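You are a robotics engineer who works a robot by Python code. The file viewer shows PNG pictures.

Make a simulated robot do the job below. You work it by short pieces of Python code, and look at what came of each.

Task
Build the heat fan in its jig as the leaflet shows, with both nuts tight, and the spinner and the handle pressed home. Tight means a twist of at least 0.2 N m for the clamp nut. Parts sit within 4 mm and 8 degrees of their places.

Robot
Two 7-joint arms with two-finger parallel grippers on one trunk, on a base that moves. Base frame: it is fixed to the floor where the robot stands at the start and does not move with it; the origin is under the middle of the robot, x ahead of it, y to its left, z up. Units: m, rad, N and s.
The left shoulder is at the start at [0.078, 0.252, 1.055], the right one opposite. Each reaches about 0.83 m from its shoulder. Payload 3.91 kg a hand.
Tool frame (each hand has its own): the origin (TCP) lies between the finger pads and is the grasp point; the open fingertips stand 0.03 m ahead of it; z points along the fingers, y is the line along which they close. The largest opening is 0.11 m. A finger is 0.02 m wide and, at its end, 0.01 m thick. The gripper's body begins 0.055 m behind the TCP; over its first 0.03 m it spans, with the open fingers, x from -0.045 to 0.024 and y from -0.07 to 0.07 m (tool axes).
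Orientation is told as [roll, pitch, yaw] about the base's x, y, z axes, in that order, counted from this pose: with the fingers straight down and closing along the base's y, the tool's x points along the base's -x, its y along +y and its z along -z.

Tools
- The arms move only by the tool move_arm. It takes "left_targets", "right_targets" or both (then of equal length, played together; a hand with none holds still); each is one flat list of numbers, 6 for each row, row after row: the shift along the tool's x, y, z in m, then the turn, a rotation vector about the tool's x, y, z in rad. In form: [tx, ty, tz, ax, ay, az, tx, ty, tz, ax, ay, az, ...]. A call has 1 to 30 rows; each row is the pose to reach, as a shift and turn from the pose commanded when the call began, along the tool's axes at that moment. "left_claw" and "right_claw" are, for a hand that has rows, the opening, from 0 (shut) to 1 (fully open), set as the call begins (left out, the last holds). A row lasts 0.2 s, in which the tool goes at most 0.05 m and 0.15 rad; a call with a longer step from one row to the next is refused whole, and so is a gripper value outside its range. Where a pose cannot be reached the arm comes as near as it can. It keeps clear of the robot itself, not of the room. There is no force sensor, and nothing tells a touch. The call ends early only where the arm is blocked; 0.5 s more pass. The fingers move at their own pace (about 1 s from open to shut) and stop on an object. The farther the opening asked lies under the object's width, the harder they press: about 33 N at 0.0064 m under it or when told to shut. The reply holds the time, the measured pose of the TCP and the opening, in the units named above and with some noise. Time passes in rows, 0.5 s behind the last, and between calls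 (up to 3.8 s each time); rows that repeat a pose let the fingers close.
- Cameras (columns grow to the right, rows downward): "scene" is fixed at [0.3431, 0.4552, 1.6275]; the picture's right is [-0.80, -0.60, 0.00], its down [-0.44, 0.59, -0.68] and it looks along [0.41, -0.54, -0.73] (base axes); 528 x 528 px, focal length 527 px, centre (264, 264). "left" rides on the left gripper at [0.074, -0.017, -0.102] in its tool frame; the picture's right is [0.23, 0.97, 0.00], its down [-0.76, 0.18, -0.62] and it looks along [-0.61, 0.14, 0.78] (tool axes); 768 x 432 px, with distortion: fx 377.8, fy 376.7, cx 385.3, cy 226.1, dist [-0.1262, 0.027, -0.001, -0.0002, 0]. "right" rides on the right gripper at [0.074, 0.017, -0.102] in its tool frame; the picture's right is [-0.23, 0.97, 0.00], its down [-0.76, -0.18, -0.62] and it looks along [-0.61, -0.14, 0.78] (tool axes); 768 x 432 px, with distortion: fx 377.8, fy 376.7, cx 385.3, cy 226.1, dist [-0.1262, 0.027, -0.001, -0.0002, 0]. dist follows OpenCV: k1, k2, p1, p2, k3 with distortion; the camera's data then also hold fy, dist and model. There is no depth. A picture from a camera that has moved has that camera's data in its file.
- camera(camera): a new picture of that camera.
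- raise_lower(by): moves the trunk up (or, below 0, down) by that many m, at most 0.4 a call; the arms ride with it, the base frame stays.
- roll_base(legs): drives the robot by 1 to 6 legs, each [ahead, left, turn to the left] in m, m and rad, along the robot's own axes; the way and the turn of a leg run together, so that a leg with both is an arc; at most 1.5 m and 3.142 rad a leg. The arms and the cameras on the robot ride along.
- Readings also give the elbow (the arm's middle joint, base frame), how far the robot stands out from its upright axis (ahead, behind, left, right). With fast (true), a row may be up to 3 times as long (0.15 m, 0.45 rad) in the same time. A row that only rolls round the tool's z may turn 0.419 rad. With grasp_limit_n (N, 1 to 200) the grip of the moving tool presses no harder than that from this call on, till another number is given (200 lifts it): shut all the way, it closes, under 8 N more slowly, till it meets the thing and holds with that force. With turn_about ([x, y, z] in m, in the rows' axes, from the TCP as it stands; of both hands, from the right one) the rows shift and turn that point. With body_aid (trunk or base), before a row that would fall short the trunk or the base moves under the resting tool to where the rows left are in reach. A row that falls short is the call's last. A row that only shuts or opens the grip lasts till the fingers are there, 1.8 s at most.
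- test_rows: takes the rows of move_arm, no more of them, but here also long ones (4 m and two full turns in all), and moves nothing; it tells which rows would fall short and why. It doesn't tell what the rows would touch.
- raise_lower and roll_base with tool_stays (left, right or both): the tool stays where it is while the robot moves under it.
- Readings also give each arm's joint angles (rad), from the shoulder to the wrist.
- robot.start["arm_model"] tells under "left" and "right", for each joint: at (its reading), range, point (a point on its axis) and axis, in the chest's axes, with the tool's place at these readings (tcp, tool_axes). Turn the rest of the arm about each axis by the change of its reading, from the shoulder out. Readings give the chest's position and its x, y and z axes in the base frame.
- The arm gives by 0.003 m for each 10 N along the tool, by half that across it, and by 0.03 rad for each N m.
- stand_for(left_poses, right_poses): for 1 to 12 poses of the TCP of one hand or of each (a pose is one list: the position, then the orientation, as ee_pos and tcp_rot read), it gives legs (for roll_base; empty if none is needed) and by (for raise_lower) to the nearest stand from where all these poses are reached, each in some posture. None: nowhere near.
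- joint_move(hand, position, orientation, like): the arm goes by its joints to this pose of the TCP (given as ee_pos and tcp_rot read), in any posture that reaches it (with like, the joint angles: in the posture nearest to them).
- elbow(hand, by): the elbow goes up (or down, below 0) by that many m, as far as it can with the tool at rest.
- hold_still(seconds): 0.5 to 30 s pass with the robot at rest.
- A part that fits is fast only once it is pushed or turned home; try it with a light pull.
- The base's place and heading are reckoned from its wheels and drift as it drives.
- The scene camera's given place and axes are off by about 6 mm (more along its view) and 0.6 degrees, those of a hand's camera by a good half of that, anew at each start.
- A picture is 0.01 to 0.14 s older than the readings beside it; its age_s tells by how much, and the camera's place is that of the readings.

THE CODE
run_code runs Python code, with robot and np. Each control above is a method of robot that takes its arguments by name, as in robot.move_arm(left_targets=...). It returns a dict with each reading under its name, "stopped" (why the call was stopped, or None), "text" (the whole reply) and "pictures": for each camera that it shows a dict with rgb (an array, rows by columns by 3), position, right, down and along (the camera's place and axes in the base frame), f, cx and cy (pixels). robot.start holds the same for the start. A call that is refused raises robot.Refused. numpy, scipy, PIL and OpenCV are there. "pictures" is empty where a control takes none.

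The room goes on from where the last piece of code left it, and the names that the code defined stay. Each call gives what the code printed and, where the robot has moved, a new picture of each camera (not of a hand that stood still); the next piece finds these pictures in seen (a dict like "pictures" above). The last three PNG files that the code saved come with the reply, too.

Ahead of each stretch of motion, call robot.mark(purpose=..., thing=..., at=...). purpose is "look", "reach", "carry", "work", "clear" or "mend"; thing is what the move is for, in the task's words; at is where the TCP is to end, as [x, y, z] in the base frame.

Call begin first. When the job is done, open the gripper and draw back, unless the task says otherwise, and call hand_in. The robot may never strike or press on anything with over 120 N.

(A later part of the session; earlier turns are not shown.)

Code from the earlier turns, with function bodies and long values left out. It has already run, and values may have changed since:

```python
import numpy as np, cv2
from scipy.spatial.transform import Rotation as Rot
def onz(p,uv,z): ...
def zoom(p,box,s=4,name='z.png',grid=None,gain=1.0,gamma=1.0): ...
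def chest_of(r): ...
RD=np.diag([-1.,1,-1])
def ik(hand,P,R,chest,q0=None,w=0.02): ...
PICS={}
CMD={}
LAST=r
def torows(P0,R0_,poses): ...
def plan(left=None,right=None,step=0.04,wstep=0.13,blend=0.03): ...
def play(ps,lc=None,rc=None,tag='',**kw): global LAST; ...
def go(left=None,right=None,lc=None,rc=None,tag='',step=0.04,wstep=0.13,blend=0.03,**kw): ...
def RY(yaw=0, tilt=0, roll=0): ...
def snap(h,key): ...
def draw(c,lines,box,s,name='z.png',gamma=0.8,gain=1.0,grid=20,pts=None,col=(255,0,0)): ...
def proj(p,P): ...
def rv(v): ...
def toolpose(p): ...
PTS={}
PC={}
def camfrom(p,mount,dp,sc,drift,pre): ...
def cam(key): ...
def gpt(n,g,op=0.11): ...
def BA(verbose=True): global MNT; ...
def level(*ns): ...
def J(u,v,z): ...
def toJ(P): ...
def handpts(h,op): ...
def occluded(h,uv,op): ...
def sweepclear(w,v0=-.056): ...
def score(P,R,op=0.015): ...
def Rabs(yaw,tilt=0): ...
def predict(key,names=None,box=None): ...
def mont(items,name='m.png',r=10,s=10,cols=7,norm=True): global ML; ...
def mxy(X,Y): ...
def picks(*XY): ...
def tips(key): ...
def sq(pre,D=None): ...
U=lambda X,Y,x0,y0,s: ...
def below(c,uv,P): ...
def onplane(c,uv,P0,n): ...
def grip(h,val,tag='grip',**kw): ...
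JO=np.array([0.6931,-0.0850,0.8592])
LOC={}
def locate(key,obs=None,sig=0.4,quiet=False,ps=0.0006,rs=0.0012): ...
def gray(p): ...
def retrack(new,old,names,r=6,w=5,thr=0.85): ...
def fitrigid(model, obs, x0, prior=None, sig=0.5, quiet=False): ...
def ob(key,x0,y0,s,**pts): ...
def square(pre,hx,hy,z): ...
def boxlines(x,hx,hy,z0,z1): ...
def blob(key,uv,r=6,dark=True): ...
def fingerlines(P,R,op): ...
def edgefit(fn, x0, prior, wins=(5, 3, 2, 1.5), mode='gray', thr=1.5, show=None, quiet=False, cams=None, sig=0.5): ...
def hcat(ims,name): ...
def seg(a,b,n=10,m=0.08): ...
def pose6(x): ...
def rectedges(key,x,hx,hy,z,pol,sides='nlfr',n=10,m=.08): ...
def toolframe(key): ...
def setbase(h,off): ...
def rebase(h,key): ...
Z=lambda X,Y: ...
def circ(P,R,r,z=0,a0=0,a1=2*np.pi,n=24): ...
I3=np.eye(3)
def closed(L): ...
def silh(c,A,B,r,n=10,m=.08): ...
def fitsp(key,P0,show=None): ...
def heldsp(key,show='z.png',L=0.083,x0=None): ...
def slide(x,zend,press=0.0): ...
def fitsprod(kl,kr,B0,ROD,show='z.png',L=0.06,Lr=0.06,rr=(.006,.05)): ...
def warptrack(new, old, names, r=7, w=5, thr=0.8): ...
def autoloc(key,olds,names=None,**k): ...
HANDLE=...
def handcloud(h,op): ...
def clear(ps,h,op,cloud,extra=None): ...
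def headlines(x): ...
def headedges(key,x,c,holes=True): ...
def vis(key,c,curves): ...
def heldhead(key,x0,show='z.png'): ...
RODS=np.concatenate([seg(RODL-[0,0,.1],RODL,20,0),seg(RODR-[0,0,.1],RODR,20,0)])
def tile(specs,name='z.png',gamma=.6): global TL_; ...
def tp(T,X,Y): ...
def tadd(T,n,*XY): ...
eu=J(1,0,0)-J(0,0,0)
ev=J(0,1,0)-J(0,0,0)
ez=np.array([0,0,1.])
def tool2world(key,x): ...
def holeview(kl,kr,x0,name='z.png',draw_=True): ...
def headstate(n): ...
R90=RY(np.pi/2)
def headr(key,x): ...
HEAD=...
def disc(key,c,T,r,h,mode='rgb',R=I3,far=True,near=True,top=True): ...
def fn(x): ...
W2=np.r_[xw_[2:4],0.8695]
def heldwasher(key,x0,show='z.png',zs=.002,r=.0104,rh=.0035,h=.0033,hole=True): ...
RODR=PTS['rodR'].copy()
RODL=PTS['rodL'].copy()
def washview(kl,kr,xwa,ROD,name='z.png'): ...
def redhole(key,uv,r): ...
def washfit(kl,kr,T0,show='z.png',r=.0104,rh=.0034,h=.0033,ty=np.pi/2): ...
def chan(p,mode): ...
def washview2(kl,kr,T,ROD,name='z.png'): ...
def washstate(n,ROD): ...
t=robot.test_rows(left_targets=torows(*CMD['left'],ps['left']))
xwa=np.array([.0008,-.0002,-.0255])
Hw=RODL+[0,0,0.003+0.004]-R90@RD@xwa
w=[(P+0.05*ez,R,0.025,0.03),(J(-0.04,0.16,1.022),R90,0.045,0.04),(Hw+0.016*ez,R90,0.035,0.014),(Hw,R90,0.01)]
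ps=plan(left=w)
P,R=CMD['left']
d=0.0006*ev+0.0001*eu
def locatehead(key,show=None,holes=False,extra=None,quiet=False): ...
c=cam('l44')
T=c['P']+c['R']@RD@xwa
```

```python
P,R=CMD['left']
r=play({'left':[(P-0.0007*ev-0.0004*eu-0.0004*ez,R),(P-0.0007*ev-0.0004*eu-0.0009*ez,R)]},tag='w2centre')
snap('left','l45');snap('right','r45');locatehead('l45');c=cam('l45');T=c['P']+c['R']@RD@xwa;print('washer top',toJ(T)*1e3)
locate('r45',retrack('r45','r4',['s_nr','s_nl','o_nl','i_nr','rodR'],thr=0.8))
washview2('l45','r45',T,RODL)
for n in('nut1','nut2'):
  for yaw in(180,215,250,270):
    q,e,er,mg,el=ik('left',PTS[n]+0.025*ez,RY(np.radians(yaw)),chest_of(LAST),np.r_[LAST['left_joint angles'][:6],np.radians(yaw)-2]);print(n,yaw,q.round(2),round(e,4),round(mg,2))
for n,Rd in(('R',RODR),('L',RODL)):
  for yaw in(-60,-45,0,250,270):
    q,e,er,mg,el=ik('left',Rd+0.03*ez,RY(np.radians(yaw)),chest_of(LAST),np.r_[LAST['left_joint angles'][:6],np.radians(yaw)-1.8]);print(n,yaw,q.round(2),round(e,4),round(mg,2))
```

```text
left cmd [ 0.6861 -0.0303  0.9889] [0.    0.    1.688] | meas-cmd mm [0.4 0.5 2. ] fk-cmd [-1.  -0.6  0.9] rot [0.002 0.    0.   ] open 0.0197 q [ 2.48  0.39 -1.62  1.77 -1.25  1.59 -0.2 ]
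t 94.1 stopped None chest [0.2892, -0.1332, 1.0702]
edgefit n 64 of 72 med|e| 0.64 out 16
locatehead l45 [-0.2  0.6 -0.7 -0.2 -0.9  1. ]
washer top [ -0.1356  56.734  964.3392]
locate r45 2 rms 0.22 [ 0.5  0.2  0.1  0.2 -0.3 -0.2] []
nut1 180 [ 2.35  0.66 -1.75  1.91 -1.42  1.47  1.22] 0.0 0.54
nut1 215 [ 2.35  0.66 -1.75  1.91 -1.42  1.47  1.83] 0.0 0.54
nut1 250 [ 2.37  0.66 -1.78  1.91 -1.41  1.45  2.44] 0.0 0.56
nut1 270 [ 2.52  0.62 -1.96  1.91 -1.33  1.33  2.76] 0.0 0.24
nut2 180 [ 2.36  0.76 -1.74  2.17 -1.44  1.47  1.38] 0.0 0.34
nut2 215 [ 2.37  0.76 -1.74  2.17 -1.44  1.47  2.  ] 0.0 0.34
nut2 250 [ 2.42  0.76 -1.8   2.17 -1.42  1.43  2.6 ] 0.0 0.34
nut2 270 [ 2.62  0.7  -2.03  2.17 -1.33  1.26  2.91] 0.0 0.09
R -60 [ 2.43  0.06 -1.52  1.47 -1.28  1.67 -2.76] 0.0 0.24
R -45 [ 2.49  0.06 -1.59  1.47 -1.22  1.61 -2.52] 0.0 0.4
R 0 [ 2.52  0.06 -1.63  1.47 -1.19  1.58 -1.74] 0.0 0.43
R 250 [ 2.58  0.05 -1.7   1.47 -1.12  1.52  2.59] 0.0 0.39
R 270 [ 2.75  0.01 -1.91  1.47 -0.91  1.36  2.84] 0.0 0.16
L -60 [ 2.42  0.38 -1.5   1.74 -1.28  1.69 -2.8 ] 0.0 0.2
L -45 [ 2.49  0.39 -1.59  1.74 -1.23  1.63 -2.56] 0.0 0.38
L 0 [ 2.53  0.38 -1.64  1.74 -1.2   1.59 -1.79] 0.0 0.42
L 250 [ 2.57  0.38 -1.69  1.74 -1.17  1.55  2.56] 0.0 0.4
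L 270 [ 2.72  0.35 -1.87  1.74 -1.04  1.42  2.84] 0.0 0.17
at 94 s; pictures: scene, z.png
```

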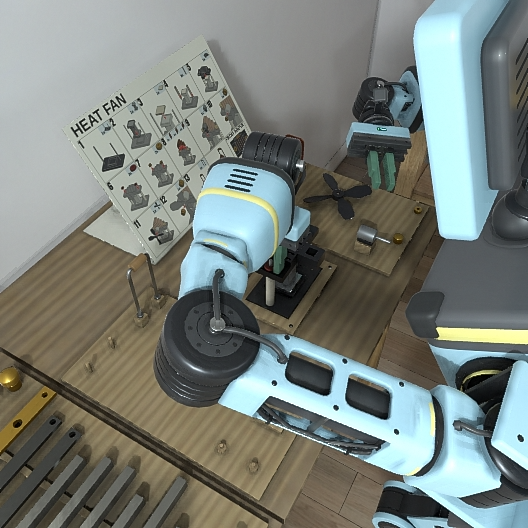

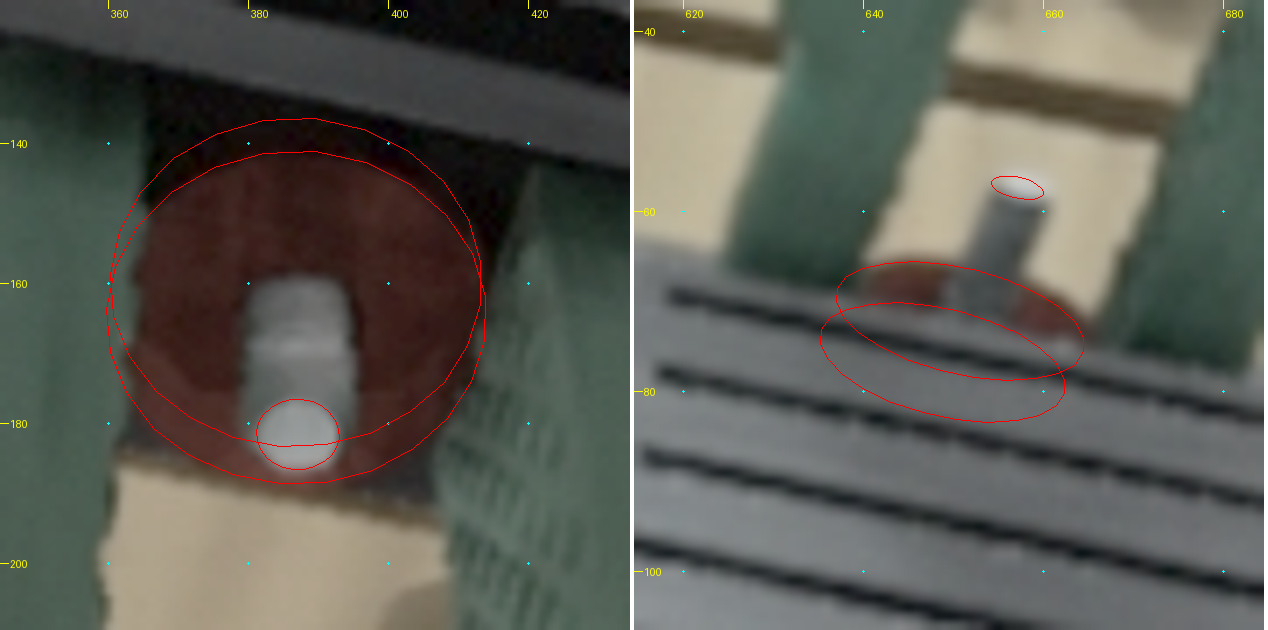

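```python
robot.mark(purpose='clear',thing='second washer',at=[RODL[0],RODL[1],1.025])
r=grip('left',0.36)
N1=PTS['nut1'].copy();N2=PTS['nut2'].copy()
robot.mark(purpose='reach',thing='nut',at=[N2[0],N2[1],0.898])
setbase('left',np.array([0.0,0.6,-0.7,0,0,1])*1e-3);P,R=CMD['left']
Rn=RY(np.radians(165))
w=[(P+0.036*ez,R90,0.025,0.012),(N2+0.14*ez,RY(np.radians(140)),0.035,0.04),(N2+0.048*ez,Rn,0.03)]
ps=plan(left=w,wstep=0.145)
def boxcloud(u0,u1,v0,v1,z0,z1,d=0.004):
    g=np.array(np.meshgrid(*[np.linspace(a,b,max(2,int((b-a)/d)+1)) for a,b in((u0,u1),(v0,v1),(z0,z1))])).reshape(3,-1).T
    return JO*[1,1,0]+g[:,:1]*eu+g[:,1:2]*ev+g[:,2:3]*ez
HEADC=np.r_[boxcloud(-.029,.029,-.07,.07,.947,.96),boxcloud(-.029,.029,-.041,.041,.96,.9707),boxcloud(-.066,-.029,-.016,.016,.947,.970),boxcloud(.029,.048,-.034,.034,.947,.966),RODS]
print([(toJ(P)*1e3).round().tolist() for P,R in ps['left']],clear(ps,'left',.04,HEADC))
r=play(ps,tag='n2pre')
snap('left','l46');snap('right','r46')
locate('l46',{n:blob('l46',proj(cam('l46'),PTS[n])[0],9) for n in('nut1','nut2')})
cs={k:cam(k) for k in('l46','l5','l6','r4','l21')};autoloc('l21',['l6','l20'],['nut1','nut2','s_fr','i_nl','hr_n','hh_n']);cs['l21']=cam('l21')
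def fn(x):
    o=[]
    for k in('l46','l5','l6','r4','l21'):o+=disc(k,cs[k],np.r_[x[:3]],x[3],x[4],'yellow',top=k in('l46','r4'))
    return o+[('l46',circ(x[:3],I3,x[5],n=14),0,'gray')]
xn=edgefit(fn,[*N2,.0135,.012,.0026],[.001,.001,.001,.001,.002,.001],wins=(4,3,2,1.2),show='z.png');print(xn,N2)
```

```text
left cmd [ 0.6861 -0.0303  0.9889] [0.    0.    1.688] | meas-cmd mm [0.5 0.6 1.9] fk-cmd [-0.8 -0.5  0.6] rot [ 0.    -0.001  0.   ] open 0.0397 q [ 2.48  0.39 -1.62  1.77 -1.25  1.59 -0.2 ]
t 94.6 stopped None chest [0.2891, -0.1333, 1.0702]
[[-1.0, 55.0, 1004.0], [-3.0, 61.0, 1024.0], [-11.0, 78.0, 1023.0], [-18.0, 95.0, 1021.0], [-26.0, 112.0, 1019.0], [-34.0, 129.0, 1017.0], [-41.0, 144.0, 1013.0], [-46.0, 157.0, 1004.0], [-50.0, 164.0, 988.0], [-51.0, 166.0, 962.0], [-51.0, 166.0, 935.0], [-51.0, 166.0, 921.0]] [5, 24, 25, 32, 39, 49, 59, 66, 70, 64, 42, 31]
left cmd [0.6235 0.0738 0.9211] [0.    0.    2.997] | meas-cmd mm [ 0.6 -0.8 -0.3] fk-cmd [-0.2 -0.5 -0. ] rot [-0.007 -0.003  0.004] open 0.0398 q [ 2.53  0.75 -1.85  2.17 -1.34  1.4   1.1 ]
t 97.5 stopped None chest [0.289, -0.1332, 1.0706]
locate l46 2 rms 0.77 [-0.3  2.7 -7.9  0.1 -0.  -0.7] [('nut2', [-1.3, -0.6])]
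l21 ['nut1', 'nut2', 'i_nl', 'hr_n', 'hh_n']
locate l21 5 rms 0.16 [ 0.2 -0.5  0.  -0.4 -0.1  0.2] []
edgefit n 106 of 164 med|e| 0.46 out 10
[0.6245 0.0732 0.8721 0.0131 0.0062 0.0026] [0.6235 0.0738 0.8731]
at 98 s; pictures: scene, left
```

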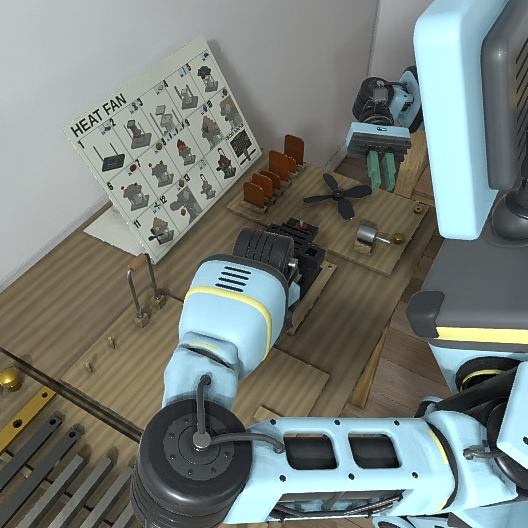

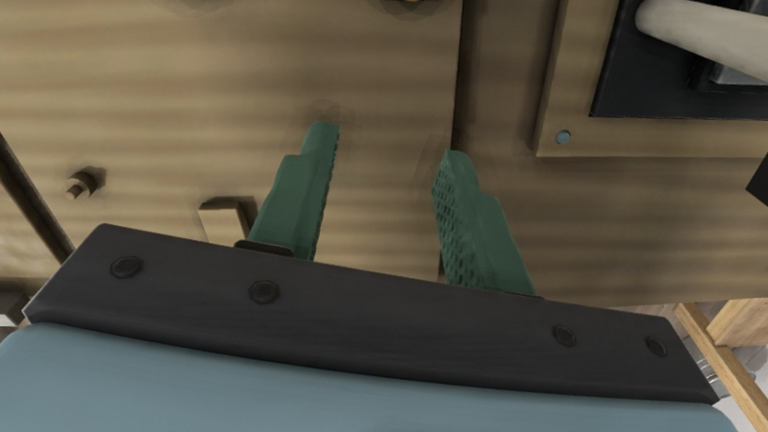

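```python
PC['l46']=np.zeros(6);LOC.pop('l46',None)
print(proj(cam('l46'),[N1,N2]),toJ(N1),toJ(N2))
print('l46 edge nut',toJ(onz(cam('l46'),(410,0),.87)))
print('l44 nut',toJ(onz(cam('l44'),(412,241),.873)),proj(cam('l44'),[N1,N2]))
hcat([zoom(PICS[k],(500,20,768,200),2,None,gamma=.7) for k in('r34','r42','r46')],'z.png')
zoom(PICS['l46'],(0,0,768,330),2,'z2.png',gamma=.7)
```

```text
[[413.1639 -41.8494]
 [386.3738 139.7668]] [0.0172 0.1553 0.8731] [-0.0505  0.1658  0.8731]
l46 edge nut [0.0036 0.1561 0.87  ]
l44 nut [-0.047   0.1654  0.873 ] [[330.554  215.0469]
 [416.3505 242.2735]]
at 98 s; pictures: z.png, z2.png
```

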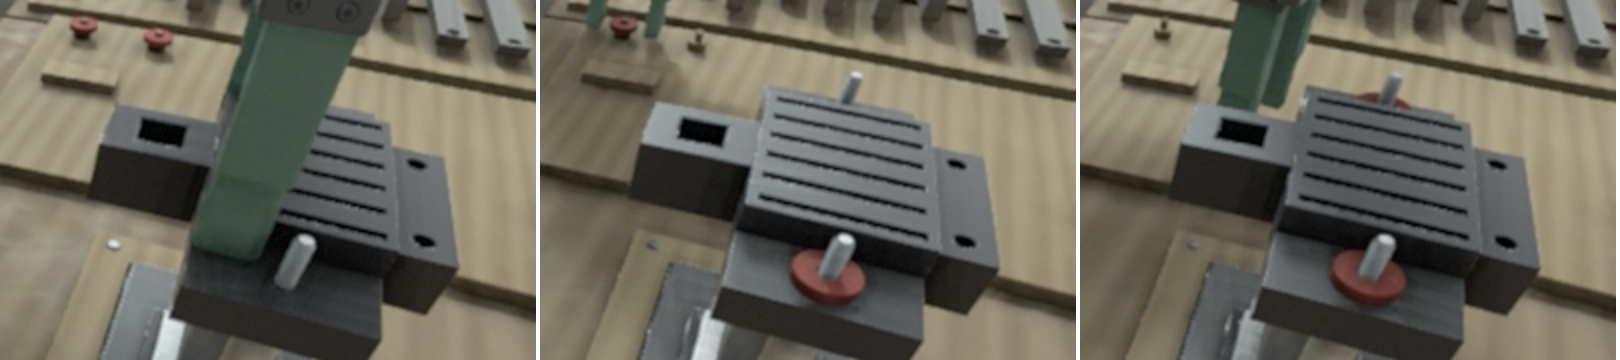

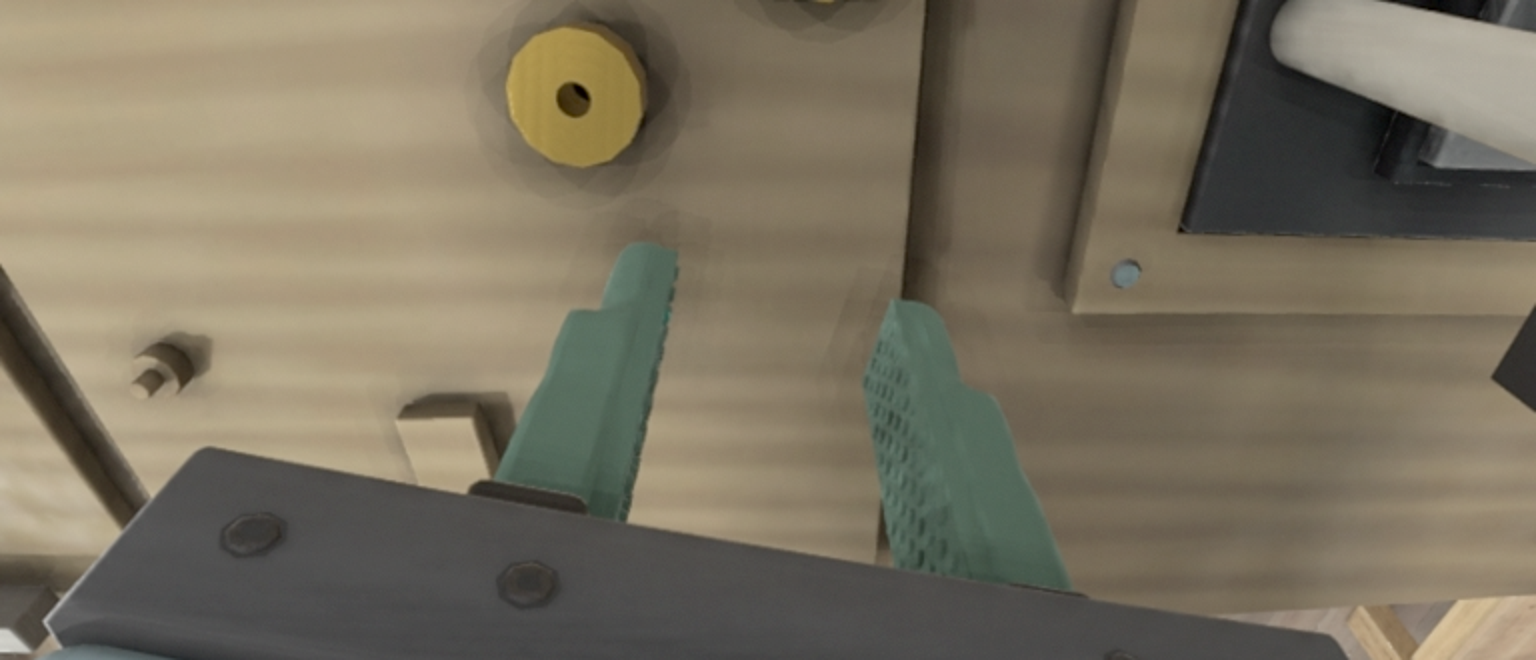

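```python
print('at 97.5 s',toJ(onz(cam('l46'),blob('l46',(286.5,49),12),.8731))*1e3)
snap('left','l47');snap('right','r47');snap('scene','s47')
print([PICS[k]['age_s'] for k in('l46','l47')],robot.camera(camera='left')['text'])
zoom(PICS['l47'],(0,0,768,200),2,'z.png',gamma=.7)
zoom(PICS['r47'],(520,0,768,160),5,'z2.png',gamma=.7)
zoom(PICS['s47'],(60,280,340,480),4,'z3.png',gamma=.8)
```

```text
at 97.5 s [-11.6001 202.7935 873.1   ]
[0.044, 0.043] taken
at 98 s; pictures: z.png, z2.png, z3.png
```

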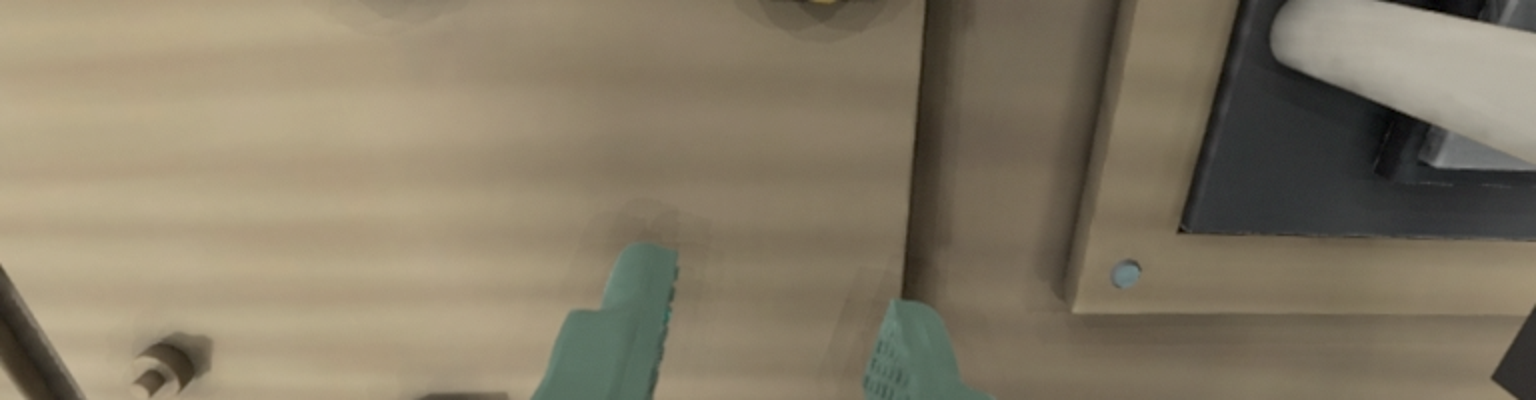

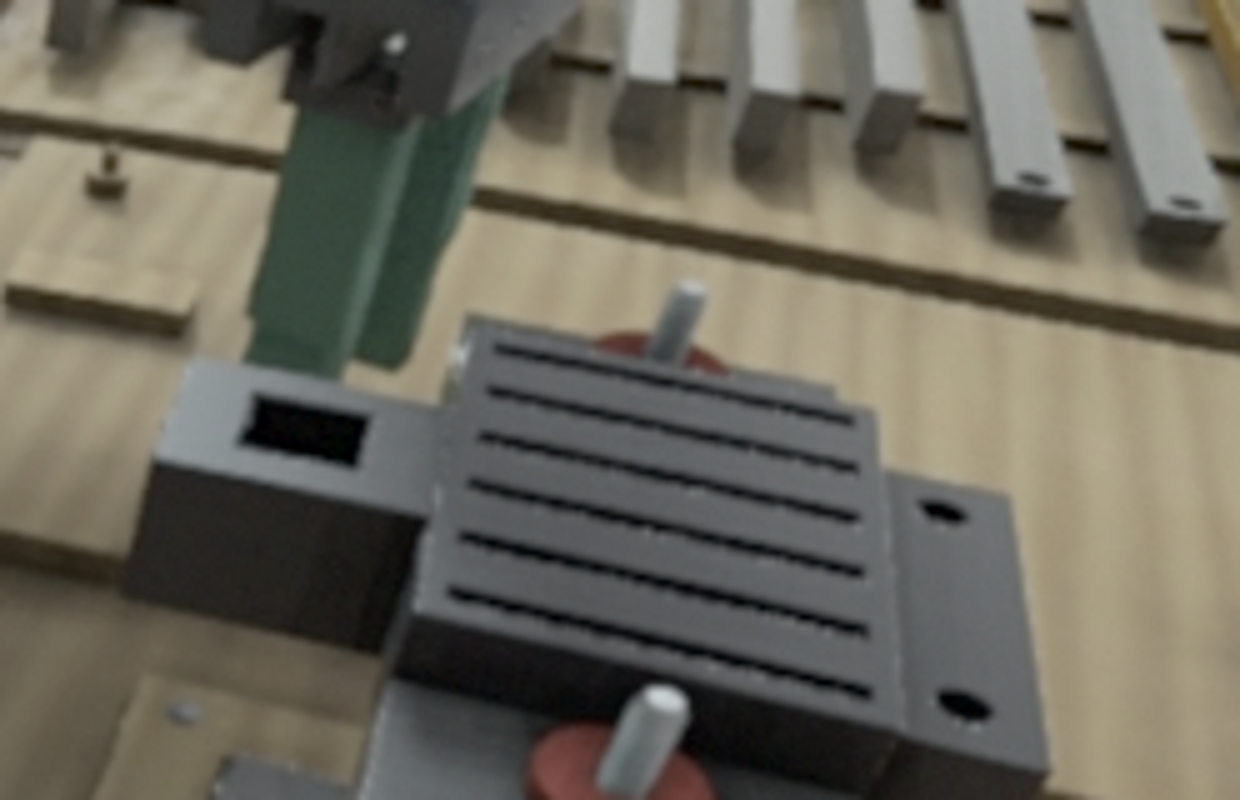

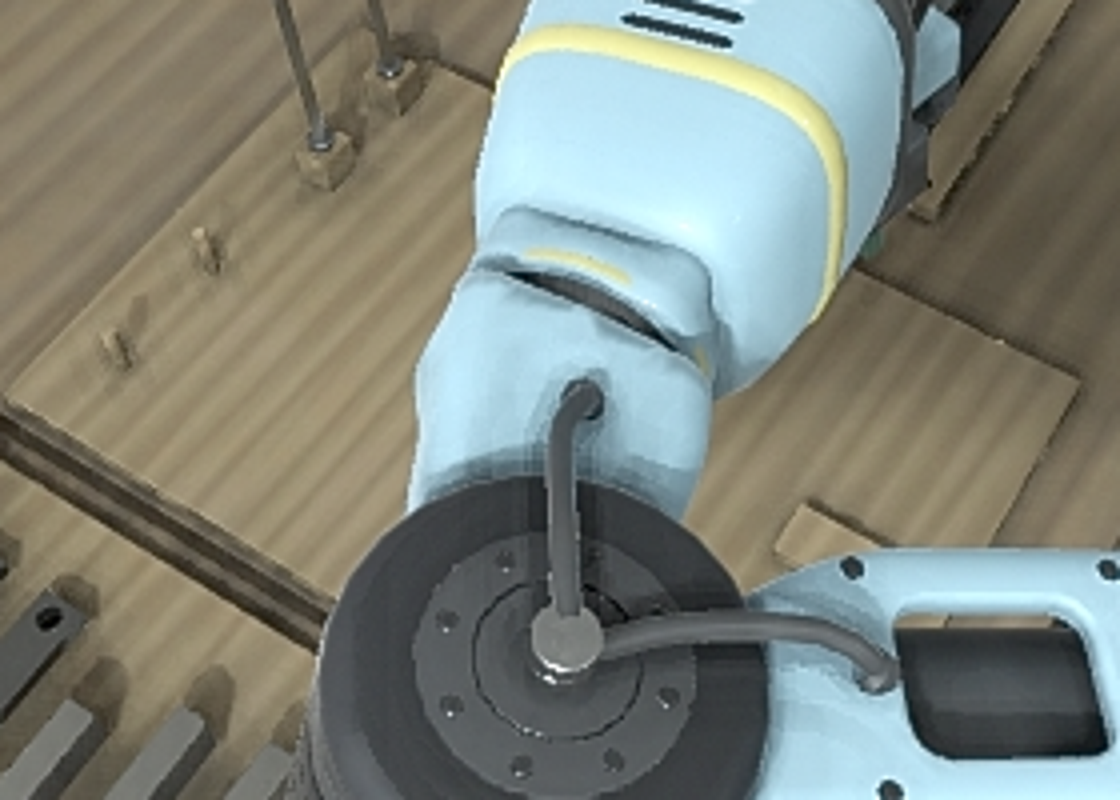

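```python
e=toJ(onz(cam('l47'),(198,16),.8603));print(e*1e3)
N2=J(0.016,0.232,0.8731);print(proj(cam('l47'),N2))
robot.mark(purpose='reach',thing='nut',at=[N2[0],N2[1],0.898])
P,R=CMD['left'];Rn=RY(np.radians(180))
w=[(N2+0.052*ez,Rn,0.03)]
ps=plan(left=w);print(clear(ps,'left',.04,HEADC),clear(ps,'left',.04,HANDLE))
r=play(ps,tag='n2pre2')
snap('left','l48')
```

```text
[  0.9879 239.7211 860.3   ]
[[193.0999 -24.8001]]
[36, 51, 68, 85, 94] [107, 95, 86, 69, 63]
left cmd [0.6819 0.1473 0.9251] [ 0.     0.    -3.025] | meas-cmd mm [ 0.4  1.3 -1.7] fk-cmd [0.9 1.  0. ] rot [-0.006 -0.002  0.001] open 0.0398 q [ 2.52  0.84 -1.9   1.95 -1.34  1.45  1.04]
t 99.4 stopped None chest [0.2899, -0.132, 1.0723]
at 99 s; pictures: scene, left
```

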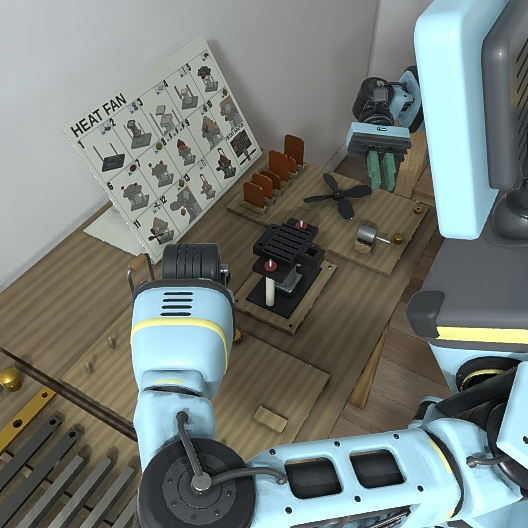

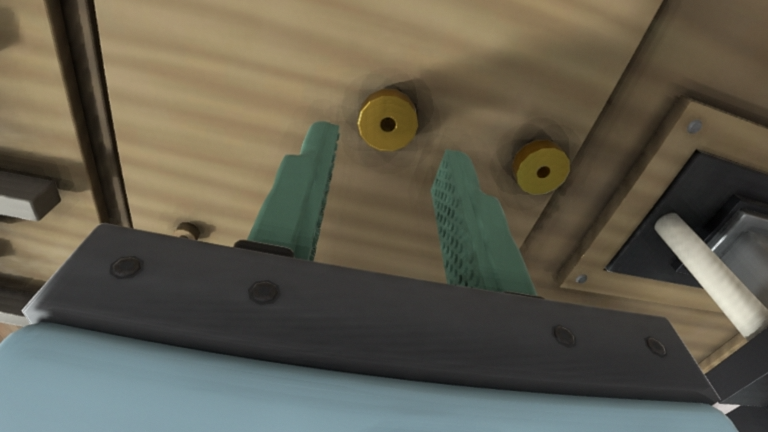

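```python
snap('left','l49')
print('still?',blob('l48',(388,124),11),blob('l49',(388,124),11))
LOC['l49']=None;autoloc('l49',['l24','l16','l4','l6'],['s_nl','s_fl','i_nl','i_fl'])
ob_={**(LOC['l49'] or {}),'nut1':blob('l49',(543,172),9)};locate('l49',ob_)
c=cam('l49');N2=onz(c,blob('l49',(388,124),11),N1[2]);print(toJ(N2)*1e3)
def fn(x): return disc('l49',c,np.r_[x[:2],N1[2]],x[2],x[3],'yellow')+disc('l49',c,N1,x[2],x[3],'yellow')+[('l49',circ(np.r_[x[:2],N1[2]],I3,x[4],n=14),0,'gray')]
xn=edgefit(fn,[*N2[:2],.0135,.012,.003],[.001,.001,.001,.002,.001],wins=(4,3,2,1.2),show='z.png');print(xn)
```

```text
still? [387.3048 124.182 ] [387.3122 124.1848]
l49 ['i_nl', 'i_fl']
locate l49 2 rms 0.06 [ 0.2 -0.4  0.5 -0.4 -0.1  0.1] []
locate l49 3 rms 0.28 [ 0.4 -0.5  0.3 -0.5  0.  -0.5] []
[ 22.1827 233.2201 873.1089]
edgefit n 84 of 86 med|e| 0.24 out 2
[0.6878 0.1492 0.0128 0.0078 0.0033]
at 99 s; pictures: z.png
```

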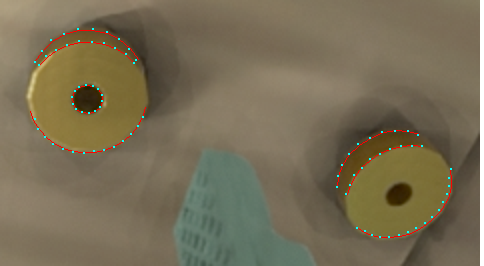

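```python
N2=np.r_[xn[:2],N1[2]]
def heldnut(key,x0,show='z.png',zs=.002,sides=True):
    c=toolframe(key)
    def fn(x):
        R=Rot.from_euler('xyz',[x[3],x[4],0]).as_matrix();T=x[:3]
        o=[(key,circ(T,R,.0128,0,-0.8,0.8,14),0,'yellow'),(key,circ(T,R,.0128,0,np.pi-0.8,np.pi+0.8,12),0,'rgb'),(key,circ(T,R,.0033,0,n=16),0,'gray')]
        if sides:o+=[(key,circ(T,R,.0128,0,s*1.0,s*1.9,8),0,'yellow') for s in(-1,1)]
        return o
    x=edgefit(fn,x0,[.002,.002,zs,.005,.005],wins=(5,3,2,1.2),show=show,cams={key:c});print('nut in tool',x[:3]*1e3,x[3:]);return x
rebase('left','l49')
r=go(left=[(N2+[0,0,0.0247],Rn)],step=0.013,tag='n2down')
snap('left','l50');x=heldnut('l50',[0,0,-.025,0,0]);c=cam('l50');print('by readings',RD@c['R'].T@(N2-c['P'])*1e3)
```

```text
rebase [ 1.2  0.4 -0.  -5.6 -2.6  0. ] total [ 1.2  1.  -0.7 -5.6 -2.6  1. ]
left cmd [0.6878 0.1492 0.8978] [ 0.     0.    -3.025] | meas-cmd mm [-1.4 -1.3 -0.3] fk-cmd [-0.7 -0.9  0.9] rot [0.002 0.001 0.001] open 0.0398 q [ 2.47  0.83 -1.92  1.94 -1.39  1.41  1.05]
t 100.5 stopped None chest [0.29, -0.132, 1.0723]
edgefit n 57 of 58 med|e| 0.29 out 2
nut in tool [ -2.2944  -1.8739 -22.9387] [0.0016 0.072 ]
by readings [ -0.9136  -1.3449 -25.4363]
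at 100 s; pictures: scene, left, z.png
```

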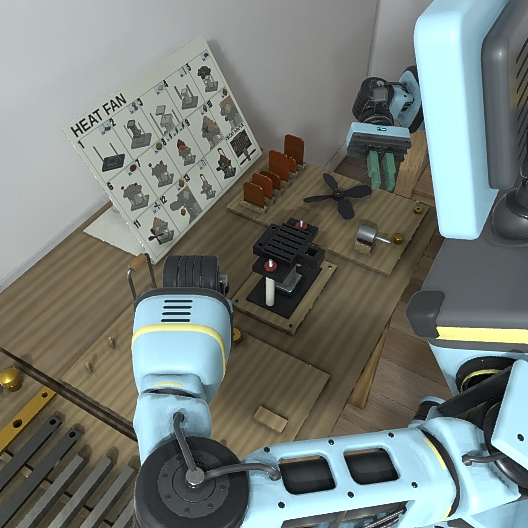

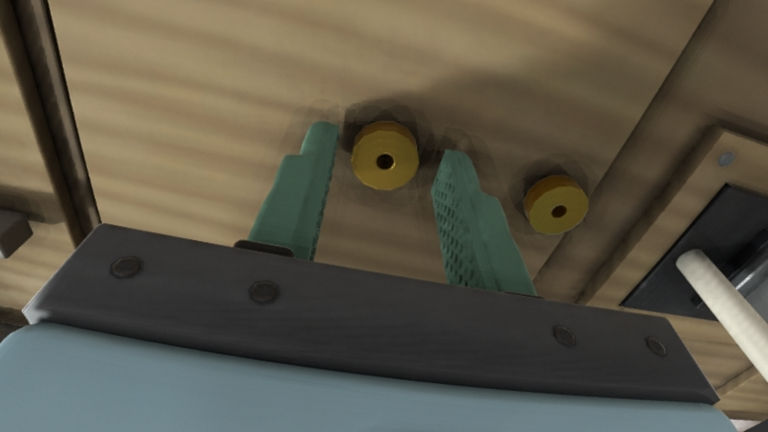

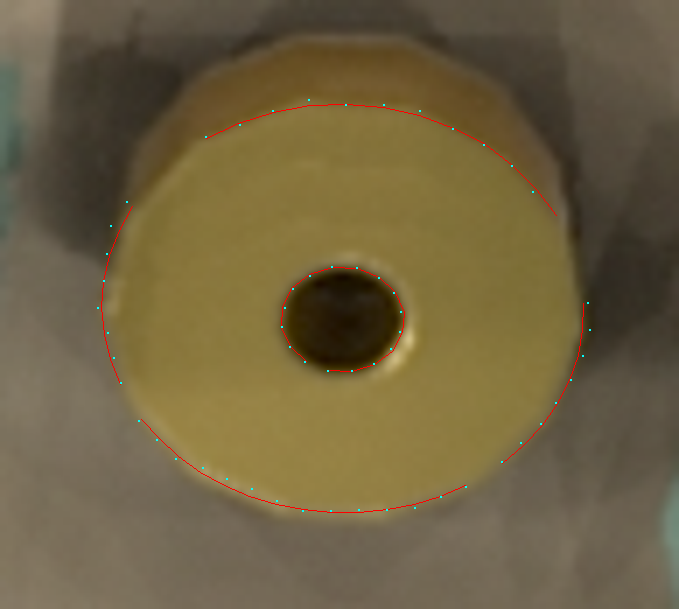

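```python
r=grip('left',0.0,grasp_limit_n=20)
snap('left','l51')
def nutintool(key,z): 
    uv=blob(key,(386,163),13);return onz(toolframe(key),uv,z)
xnut=nutintool('l51',-.0254);print(xnut*1e3)
robot.mark(purpose='carry',thing='nut',at=[RODL[0],RODL[1],1.012])
setbase('left',np.array([0.2,0.5,-0.6,-1,-1,0])*1e-3);P,R=CMD['left']
Y0=np.radians(265);Rs=RY(Y0)
Hn=RODL+(0.003+0.0126)*ez-Rs@RD@xnut
w=[(P+0.075*ez,RY(np.radians(195)),0.025,0.04),(J(0.006,0.125,1.035),RY(np.radians(235)),0.035,0.04),(Hn+0.014*ez,Rs,0.03,0.012),(Hn,Rs,0.008)]
ps=plan(left=w,wstep=0.145);nx=np.r_[circ([0,0,.038],I3,.013)]
print([(toJ(P)*1e3).round().tolist() for P,R in ps['left']],clear(ps,'left',.026,HEADC,nx),clear(ps,'left',.026,HANDLE))
t=robot.test_rows(left_targets=torows(*CMD['left'],ps['left']));print(t['text'])
if 'every row' in t['text'] and min(clear(ps,'left',.026,HEADC,nx)[:-2])>10:
    r=play(ps,tag='n2hover')
    snap('left','l52');snap('right','r52')
    locate('r52',retrack('r52','r4',['s_nr','s_nl','o_nl','i_nr','rodR'],thr=0.8))
    locatehead('l52',show='z2.png');xnut=nutintool('l52',-.0254);c=cam('l52');T=c['P']+c['R']@RD@xnut;print('nut top',toJ(T)*1e3,xnut*1e3)
    def nutview(kl,kr,T,ROD,name='z.png'):
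        ls=[closed(circ(T,I3,.013)),closed(circ(T,I3,.0033)),closed(circ(T,I3,.013,-.0126)),closed(circ(ROD,I3,.0021))];u=proj(cam(kr),T)[0].astype(int)
        hcat([draw(cam(kl),ls,(340,105,435,205),7,None,gamma=.7),draw(cam(kr),ls,(u[0]-38,u[1]-25,u[0]+32,u[1]+45),10,None,gamma=.7)],name)
    nutview('l52','r52',T,RODL)
```

```text
left cmd [0.6878 0.1492 0.8978] [ 0.     0.    -3.025] | meas-cmd mm [-1.6 -1.3 -0.5] fk-cmd [-1.1 -0.9  0.1] rot [0.002 0.001 0.001] open 0.0251 q [ 2.47  0.83 -1.92  1.94 -1.39  1.41  1.05]
t 101.4 stopped None chest [0.2899, -0.132, 1.0723]
[ -1.0341  -0.2432 -25.4   ]
[[21.0, 233.0, 912.0], [21.0, 233.0, 936.0], [20.0, 228.0, 960.0], [18.0, 214.0, 981.0], [16.0, 195.0, 995.0], [13.0, 174.0, 1007.0], [10.0, 153.0, 1019.0], [7.0, 132.0, 1027.0], [5.0, 113.0, 1032.0], [3.0, 94.0, 1034.0], [2.0, 76.0, 1033.0], [0.0, 58.0, 1030.0], [0.0, 55.0, 1022.0], [0.0, 55.0, 1018.0]] [90, 92, 96, 96, 92, 80, 65, 55, 45, 31, 19, 18, 13, 9] [55, 68, 87, 105, 116, 122, 129, 137, 143, 148, 153, 158, 155, 153]
every row is in reach
left cmd [ 0.6868 -0.0303  1.0179] [ 0.     0.    -1.541] | meas-cmd mm [-1.3  1.1  0.6] fk-cmd [ 0.1 -2.6  0.7] rot [-0.006 -0.002 -0.001] open 0.0251 q [ 2.7   0.36 -1.8   1.73 -1.06  1.48  2.77]
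t 104.5 stopped None chest [0.2915, -0.1342, 1.0677]
locate r52 4 rms 0.28 [-0.3  0.8 -0.4  0.1 -0.2 -0.1] []
Traceback (most recent call last):
  File "code81", line 19, in <module>
    locatehead('l52',show='z2.png');xnut=nutintool('l52',-.0254);c=cam('l52');T=c['P']+c['R']@RD@xnut;print('nut top',toJ(T)*1e3,xnut*1e3)
    ~~~~~~~~~~^^^^^^^^^^^^^^^^^^^^^
  File "code73", line 9, in locatehead
    x=edgefit(lambda x:[headedges(key,x,c,holes)[i] for i in idx],HEAD,[.001,.001,.001,.002,.002,.002],mode='log',wins=(4,2.5,1.5),show=show,quiet=quiet)
  File "code32", line 33, in edgefit
    s_=least_squares(f,x,x_scale=prior,loss='cauchy',f_scale=1.5);x=s_.x
  File "code32", line 32, in f
    def f(x): return np.r_[np.concatenate([(((proj(cs[c[0]],c[1])-q)*n).sum(1))[ok] for c,(q,n,ok) in zip(fn(x),tg)])/sig,(x-x0)/prior]
                           ~~~~~~~~~~~~~~^^^^^^^^^^^^^^^^^^^^^^^^^^^^^^^^^^^^^^^^^^^^^^^^^^^^^^^^^^^^^^^^^^^^^^^^^^^^
ValueError: need at least one array to concatenate
at 105 s; pictures: scene, left
```

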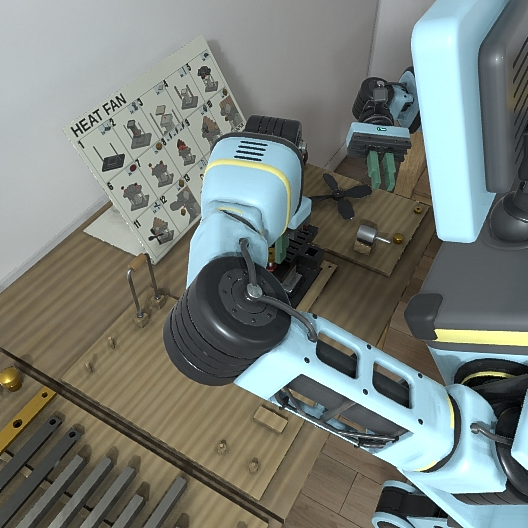

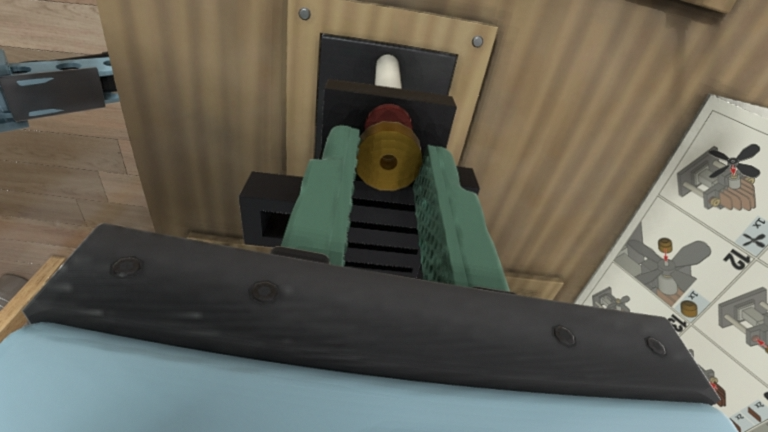

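```python
def nutview(kl,kr,T,ROD,name='z.png'):
    ls=[closed(circ(T,I3,.013)),closed(circ(T,I3,.0033)),closed(circ(T,I3,.013,-.0126)),closed(circ(ROD,I3,.0021))];u=proj(cam(kr),T)[0].astype(int)
    hcat([draw(cam(kl),ls,(340,95,435,205),6,None,gamma=.7),draw(cam(kr),ls,(u[0]-38,u[1]-25,u[0]+32,u[1]+41),10,None,gamma=.7)],name)
JIG=['s_nr','s_fr','i_nr','i_fr','o_nr','o_fr','s_nl','s_fl','i_nl','i_fl','o_nl','o_fl']
autoloc('l52',['l1','l4','l6','l16','l24','l39','r1'],JIG)
xnut=nutintool('l52',-.0254);c=cam('l52');T=c['P']+c['R']@RD@xnut;print('nut top',toJ(T)*1e3,xnut*1e3)
nutview('l52','r52',T,RODL)
mont([('l52',uv,n) for n,uv in predict('l52',['s_nl','s_fl','i_nl','i_fl','o_fl']).items()])
zoom(PICS['l52'],(660,110,768,260),7,None,gamma=.9).rotate(-110,expand=True).save('z2.png')
```

```text
l52 ['s_nl', 'i_nl', 'i_fl', 'o_fl']
locate l52 4 rms 0.21 [ 0.4  0.5 -0.   0.3 -0.3 -0.3] []
nut top [ -0.0635  55.9386 992.9349] [ -1.045   -0.1592 -25.4   ]
at 105 s; pictures: z.png, m.png, z2.png
```

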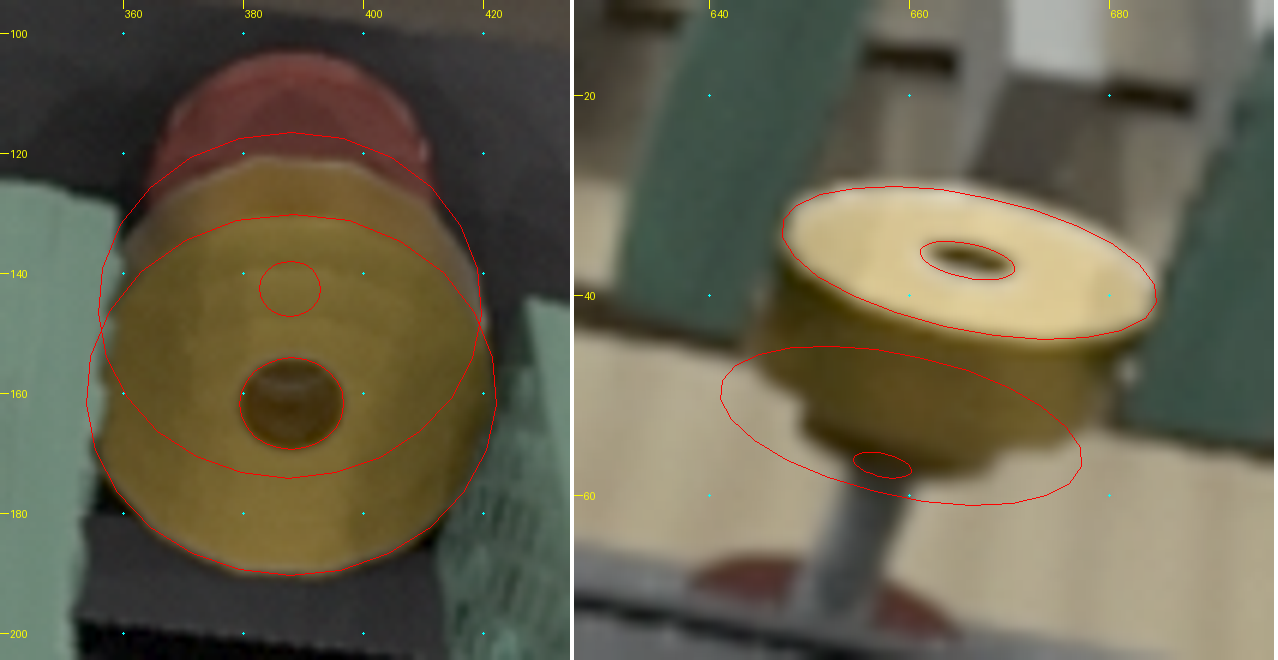

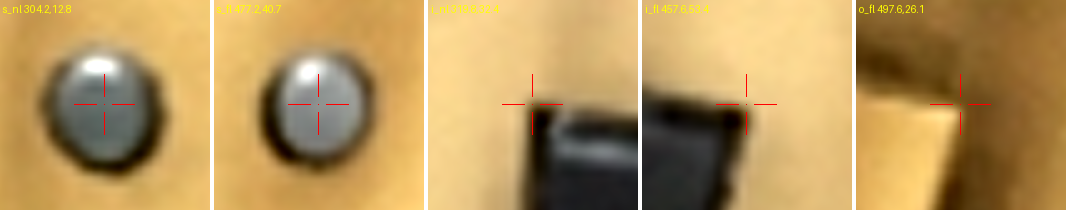

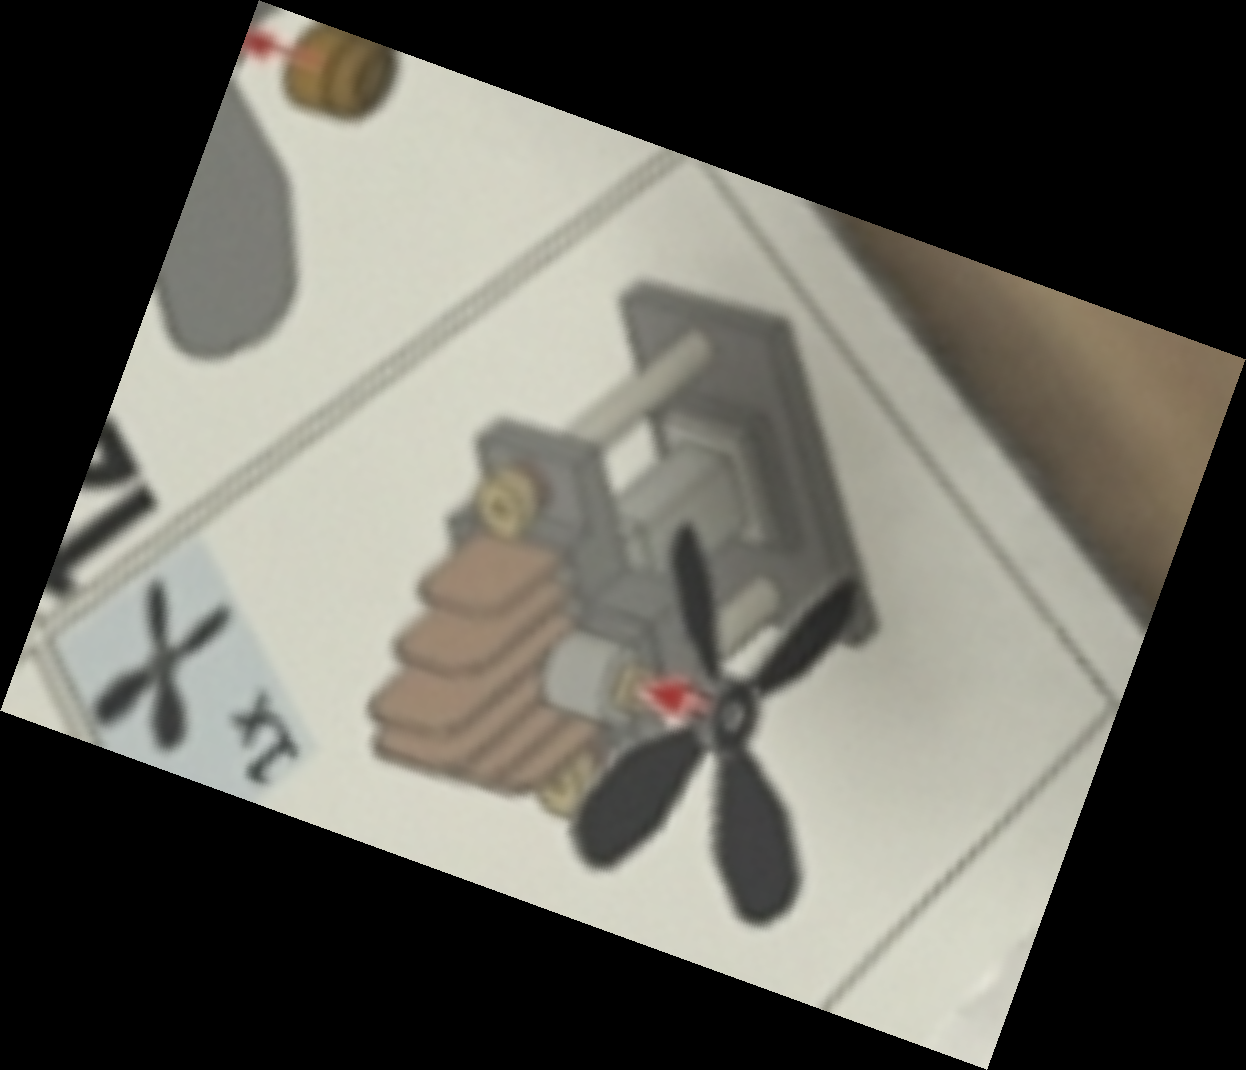

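```python
rebase('left','l52')
def nutz(kr,z0,ROD,show=None,arcs=((0,2*np.pi),)):
    def fn(x): return [(kr,circ(np.r_[x[:2],x[2]],I3,x[3],0,a,b,24 if b-a>6 else 10),0,'R') for a,b in arcs]+[(kr,circ(np.r_[x[:2],x[2]],I3,.003,n=10),0,'R')]
    x=edgefit(fn,[*ROD[:2],z0,.013],[.0003,.0003,.003,.0003],wins=(4,2.5,1.5),show=show,quiet=True);print('nut top (side view)',toJ(x[:3])*1e3,x[3]);return x[2]
def rloc(kr): snap('right',kr);locate(kr,retrack(kr,'r4',['s_nr','s_nl','o_nl','i_nr','rodR','i_nl'],thr=0.8),quiet=True)
nutz('r52',.993,RODL)
P,R=CMD['left']
r=go(left=[(P-0.006*ez,R)],step=0.003,tag='n2touch')
snap('left','l53');rloc('r53');z=nutz('r53',.9875,RODL,'z.png')
```

```text
rebase [-0.2 -0.   0.4 -5.2 -3.5 -1. ] total [ 0.   0.5 -0.2 -6.2 -4.5 -1. ]
nut top (side view) [  0.1624  56.0556 992.964 ] 0.012963931278595681
left cmd [ 0.6866 -0.0304  1.0123] [ 0.003 -0.005 -1.542] | meas-cmd mm [-0.4 -0.2  0.4] fk-cmd [ 1.  -1.4 -0.1] rot [ 0.     0.001 -0.001] open 0.0251 q [ 2.69  0.36 -1.8   1.74 -1.07  1.47  2.77]
t 105.3 stopped None chest [0.2914, -0.1342, 1.0677]
nut top (side view) [  0.9098  55.9666 987.1719] 0.012923818924334396
at 105 s; pictures: scene, left, z.png
```

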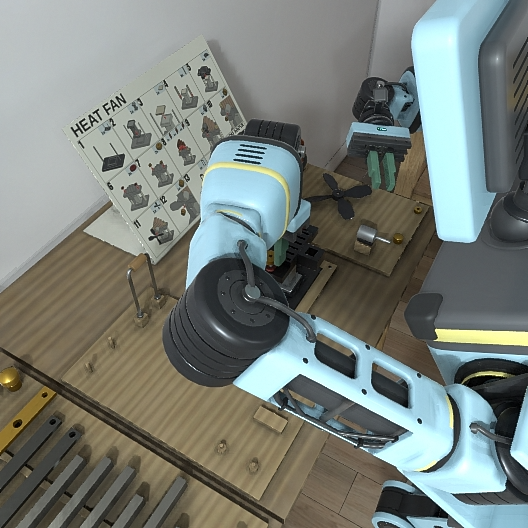

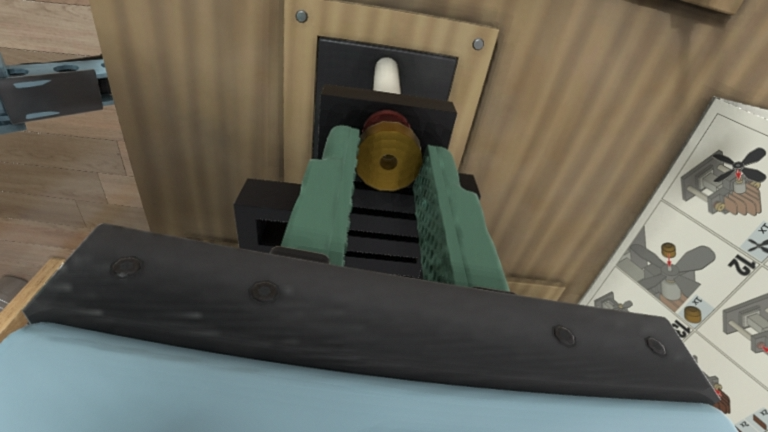

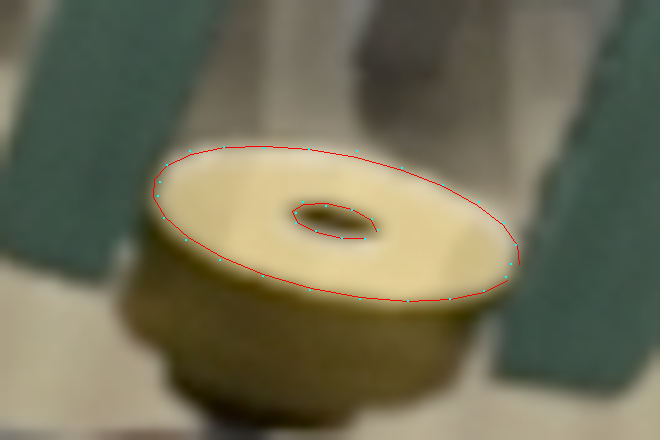

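```python
P,R=CMD['left']
r=go(left=[(P-0.0009*eu-0.0035*ez,R)],step=0.002,tag='n2touch2')
snap('left','l54');rloc('r54');z=nutz('r54',.9845,RODL,'z.png');print(nutintool('l54',-.0254)*1e3)
```

```text
left cmd [ 0.6857 -0.0305  1.0088] [ 0.003 -0.005 -1.542] | meas-cmd mm [ 0.8 -0.1 -1.1] fk-cmd [ 0.7 -1.8 -0.4] rot [ 0.     0.001 -0.001] open 0.0251 q [ 2.68  0.36 -1.81  1.75 -1.08  1.46  2.78]
t 106.0 stopped None chest [0.2915, -0.1342, 1.0677]
nut top (side view) [ -0.0305  56.0803 983.1268] 0.012878450298065877
[ -1.0944  -0.1493 -25.4   ]
at 106 s; pictures: scene, left, z.png
```

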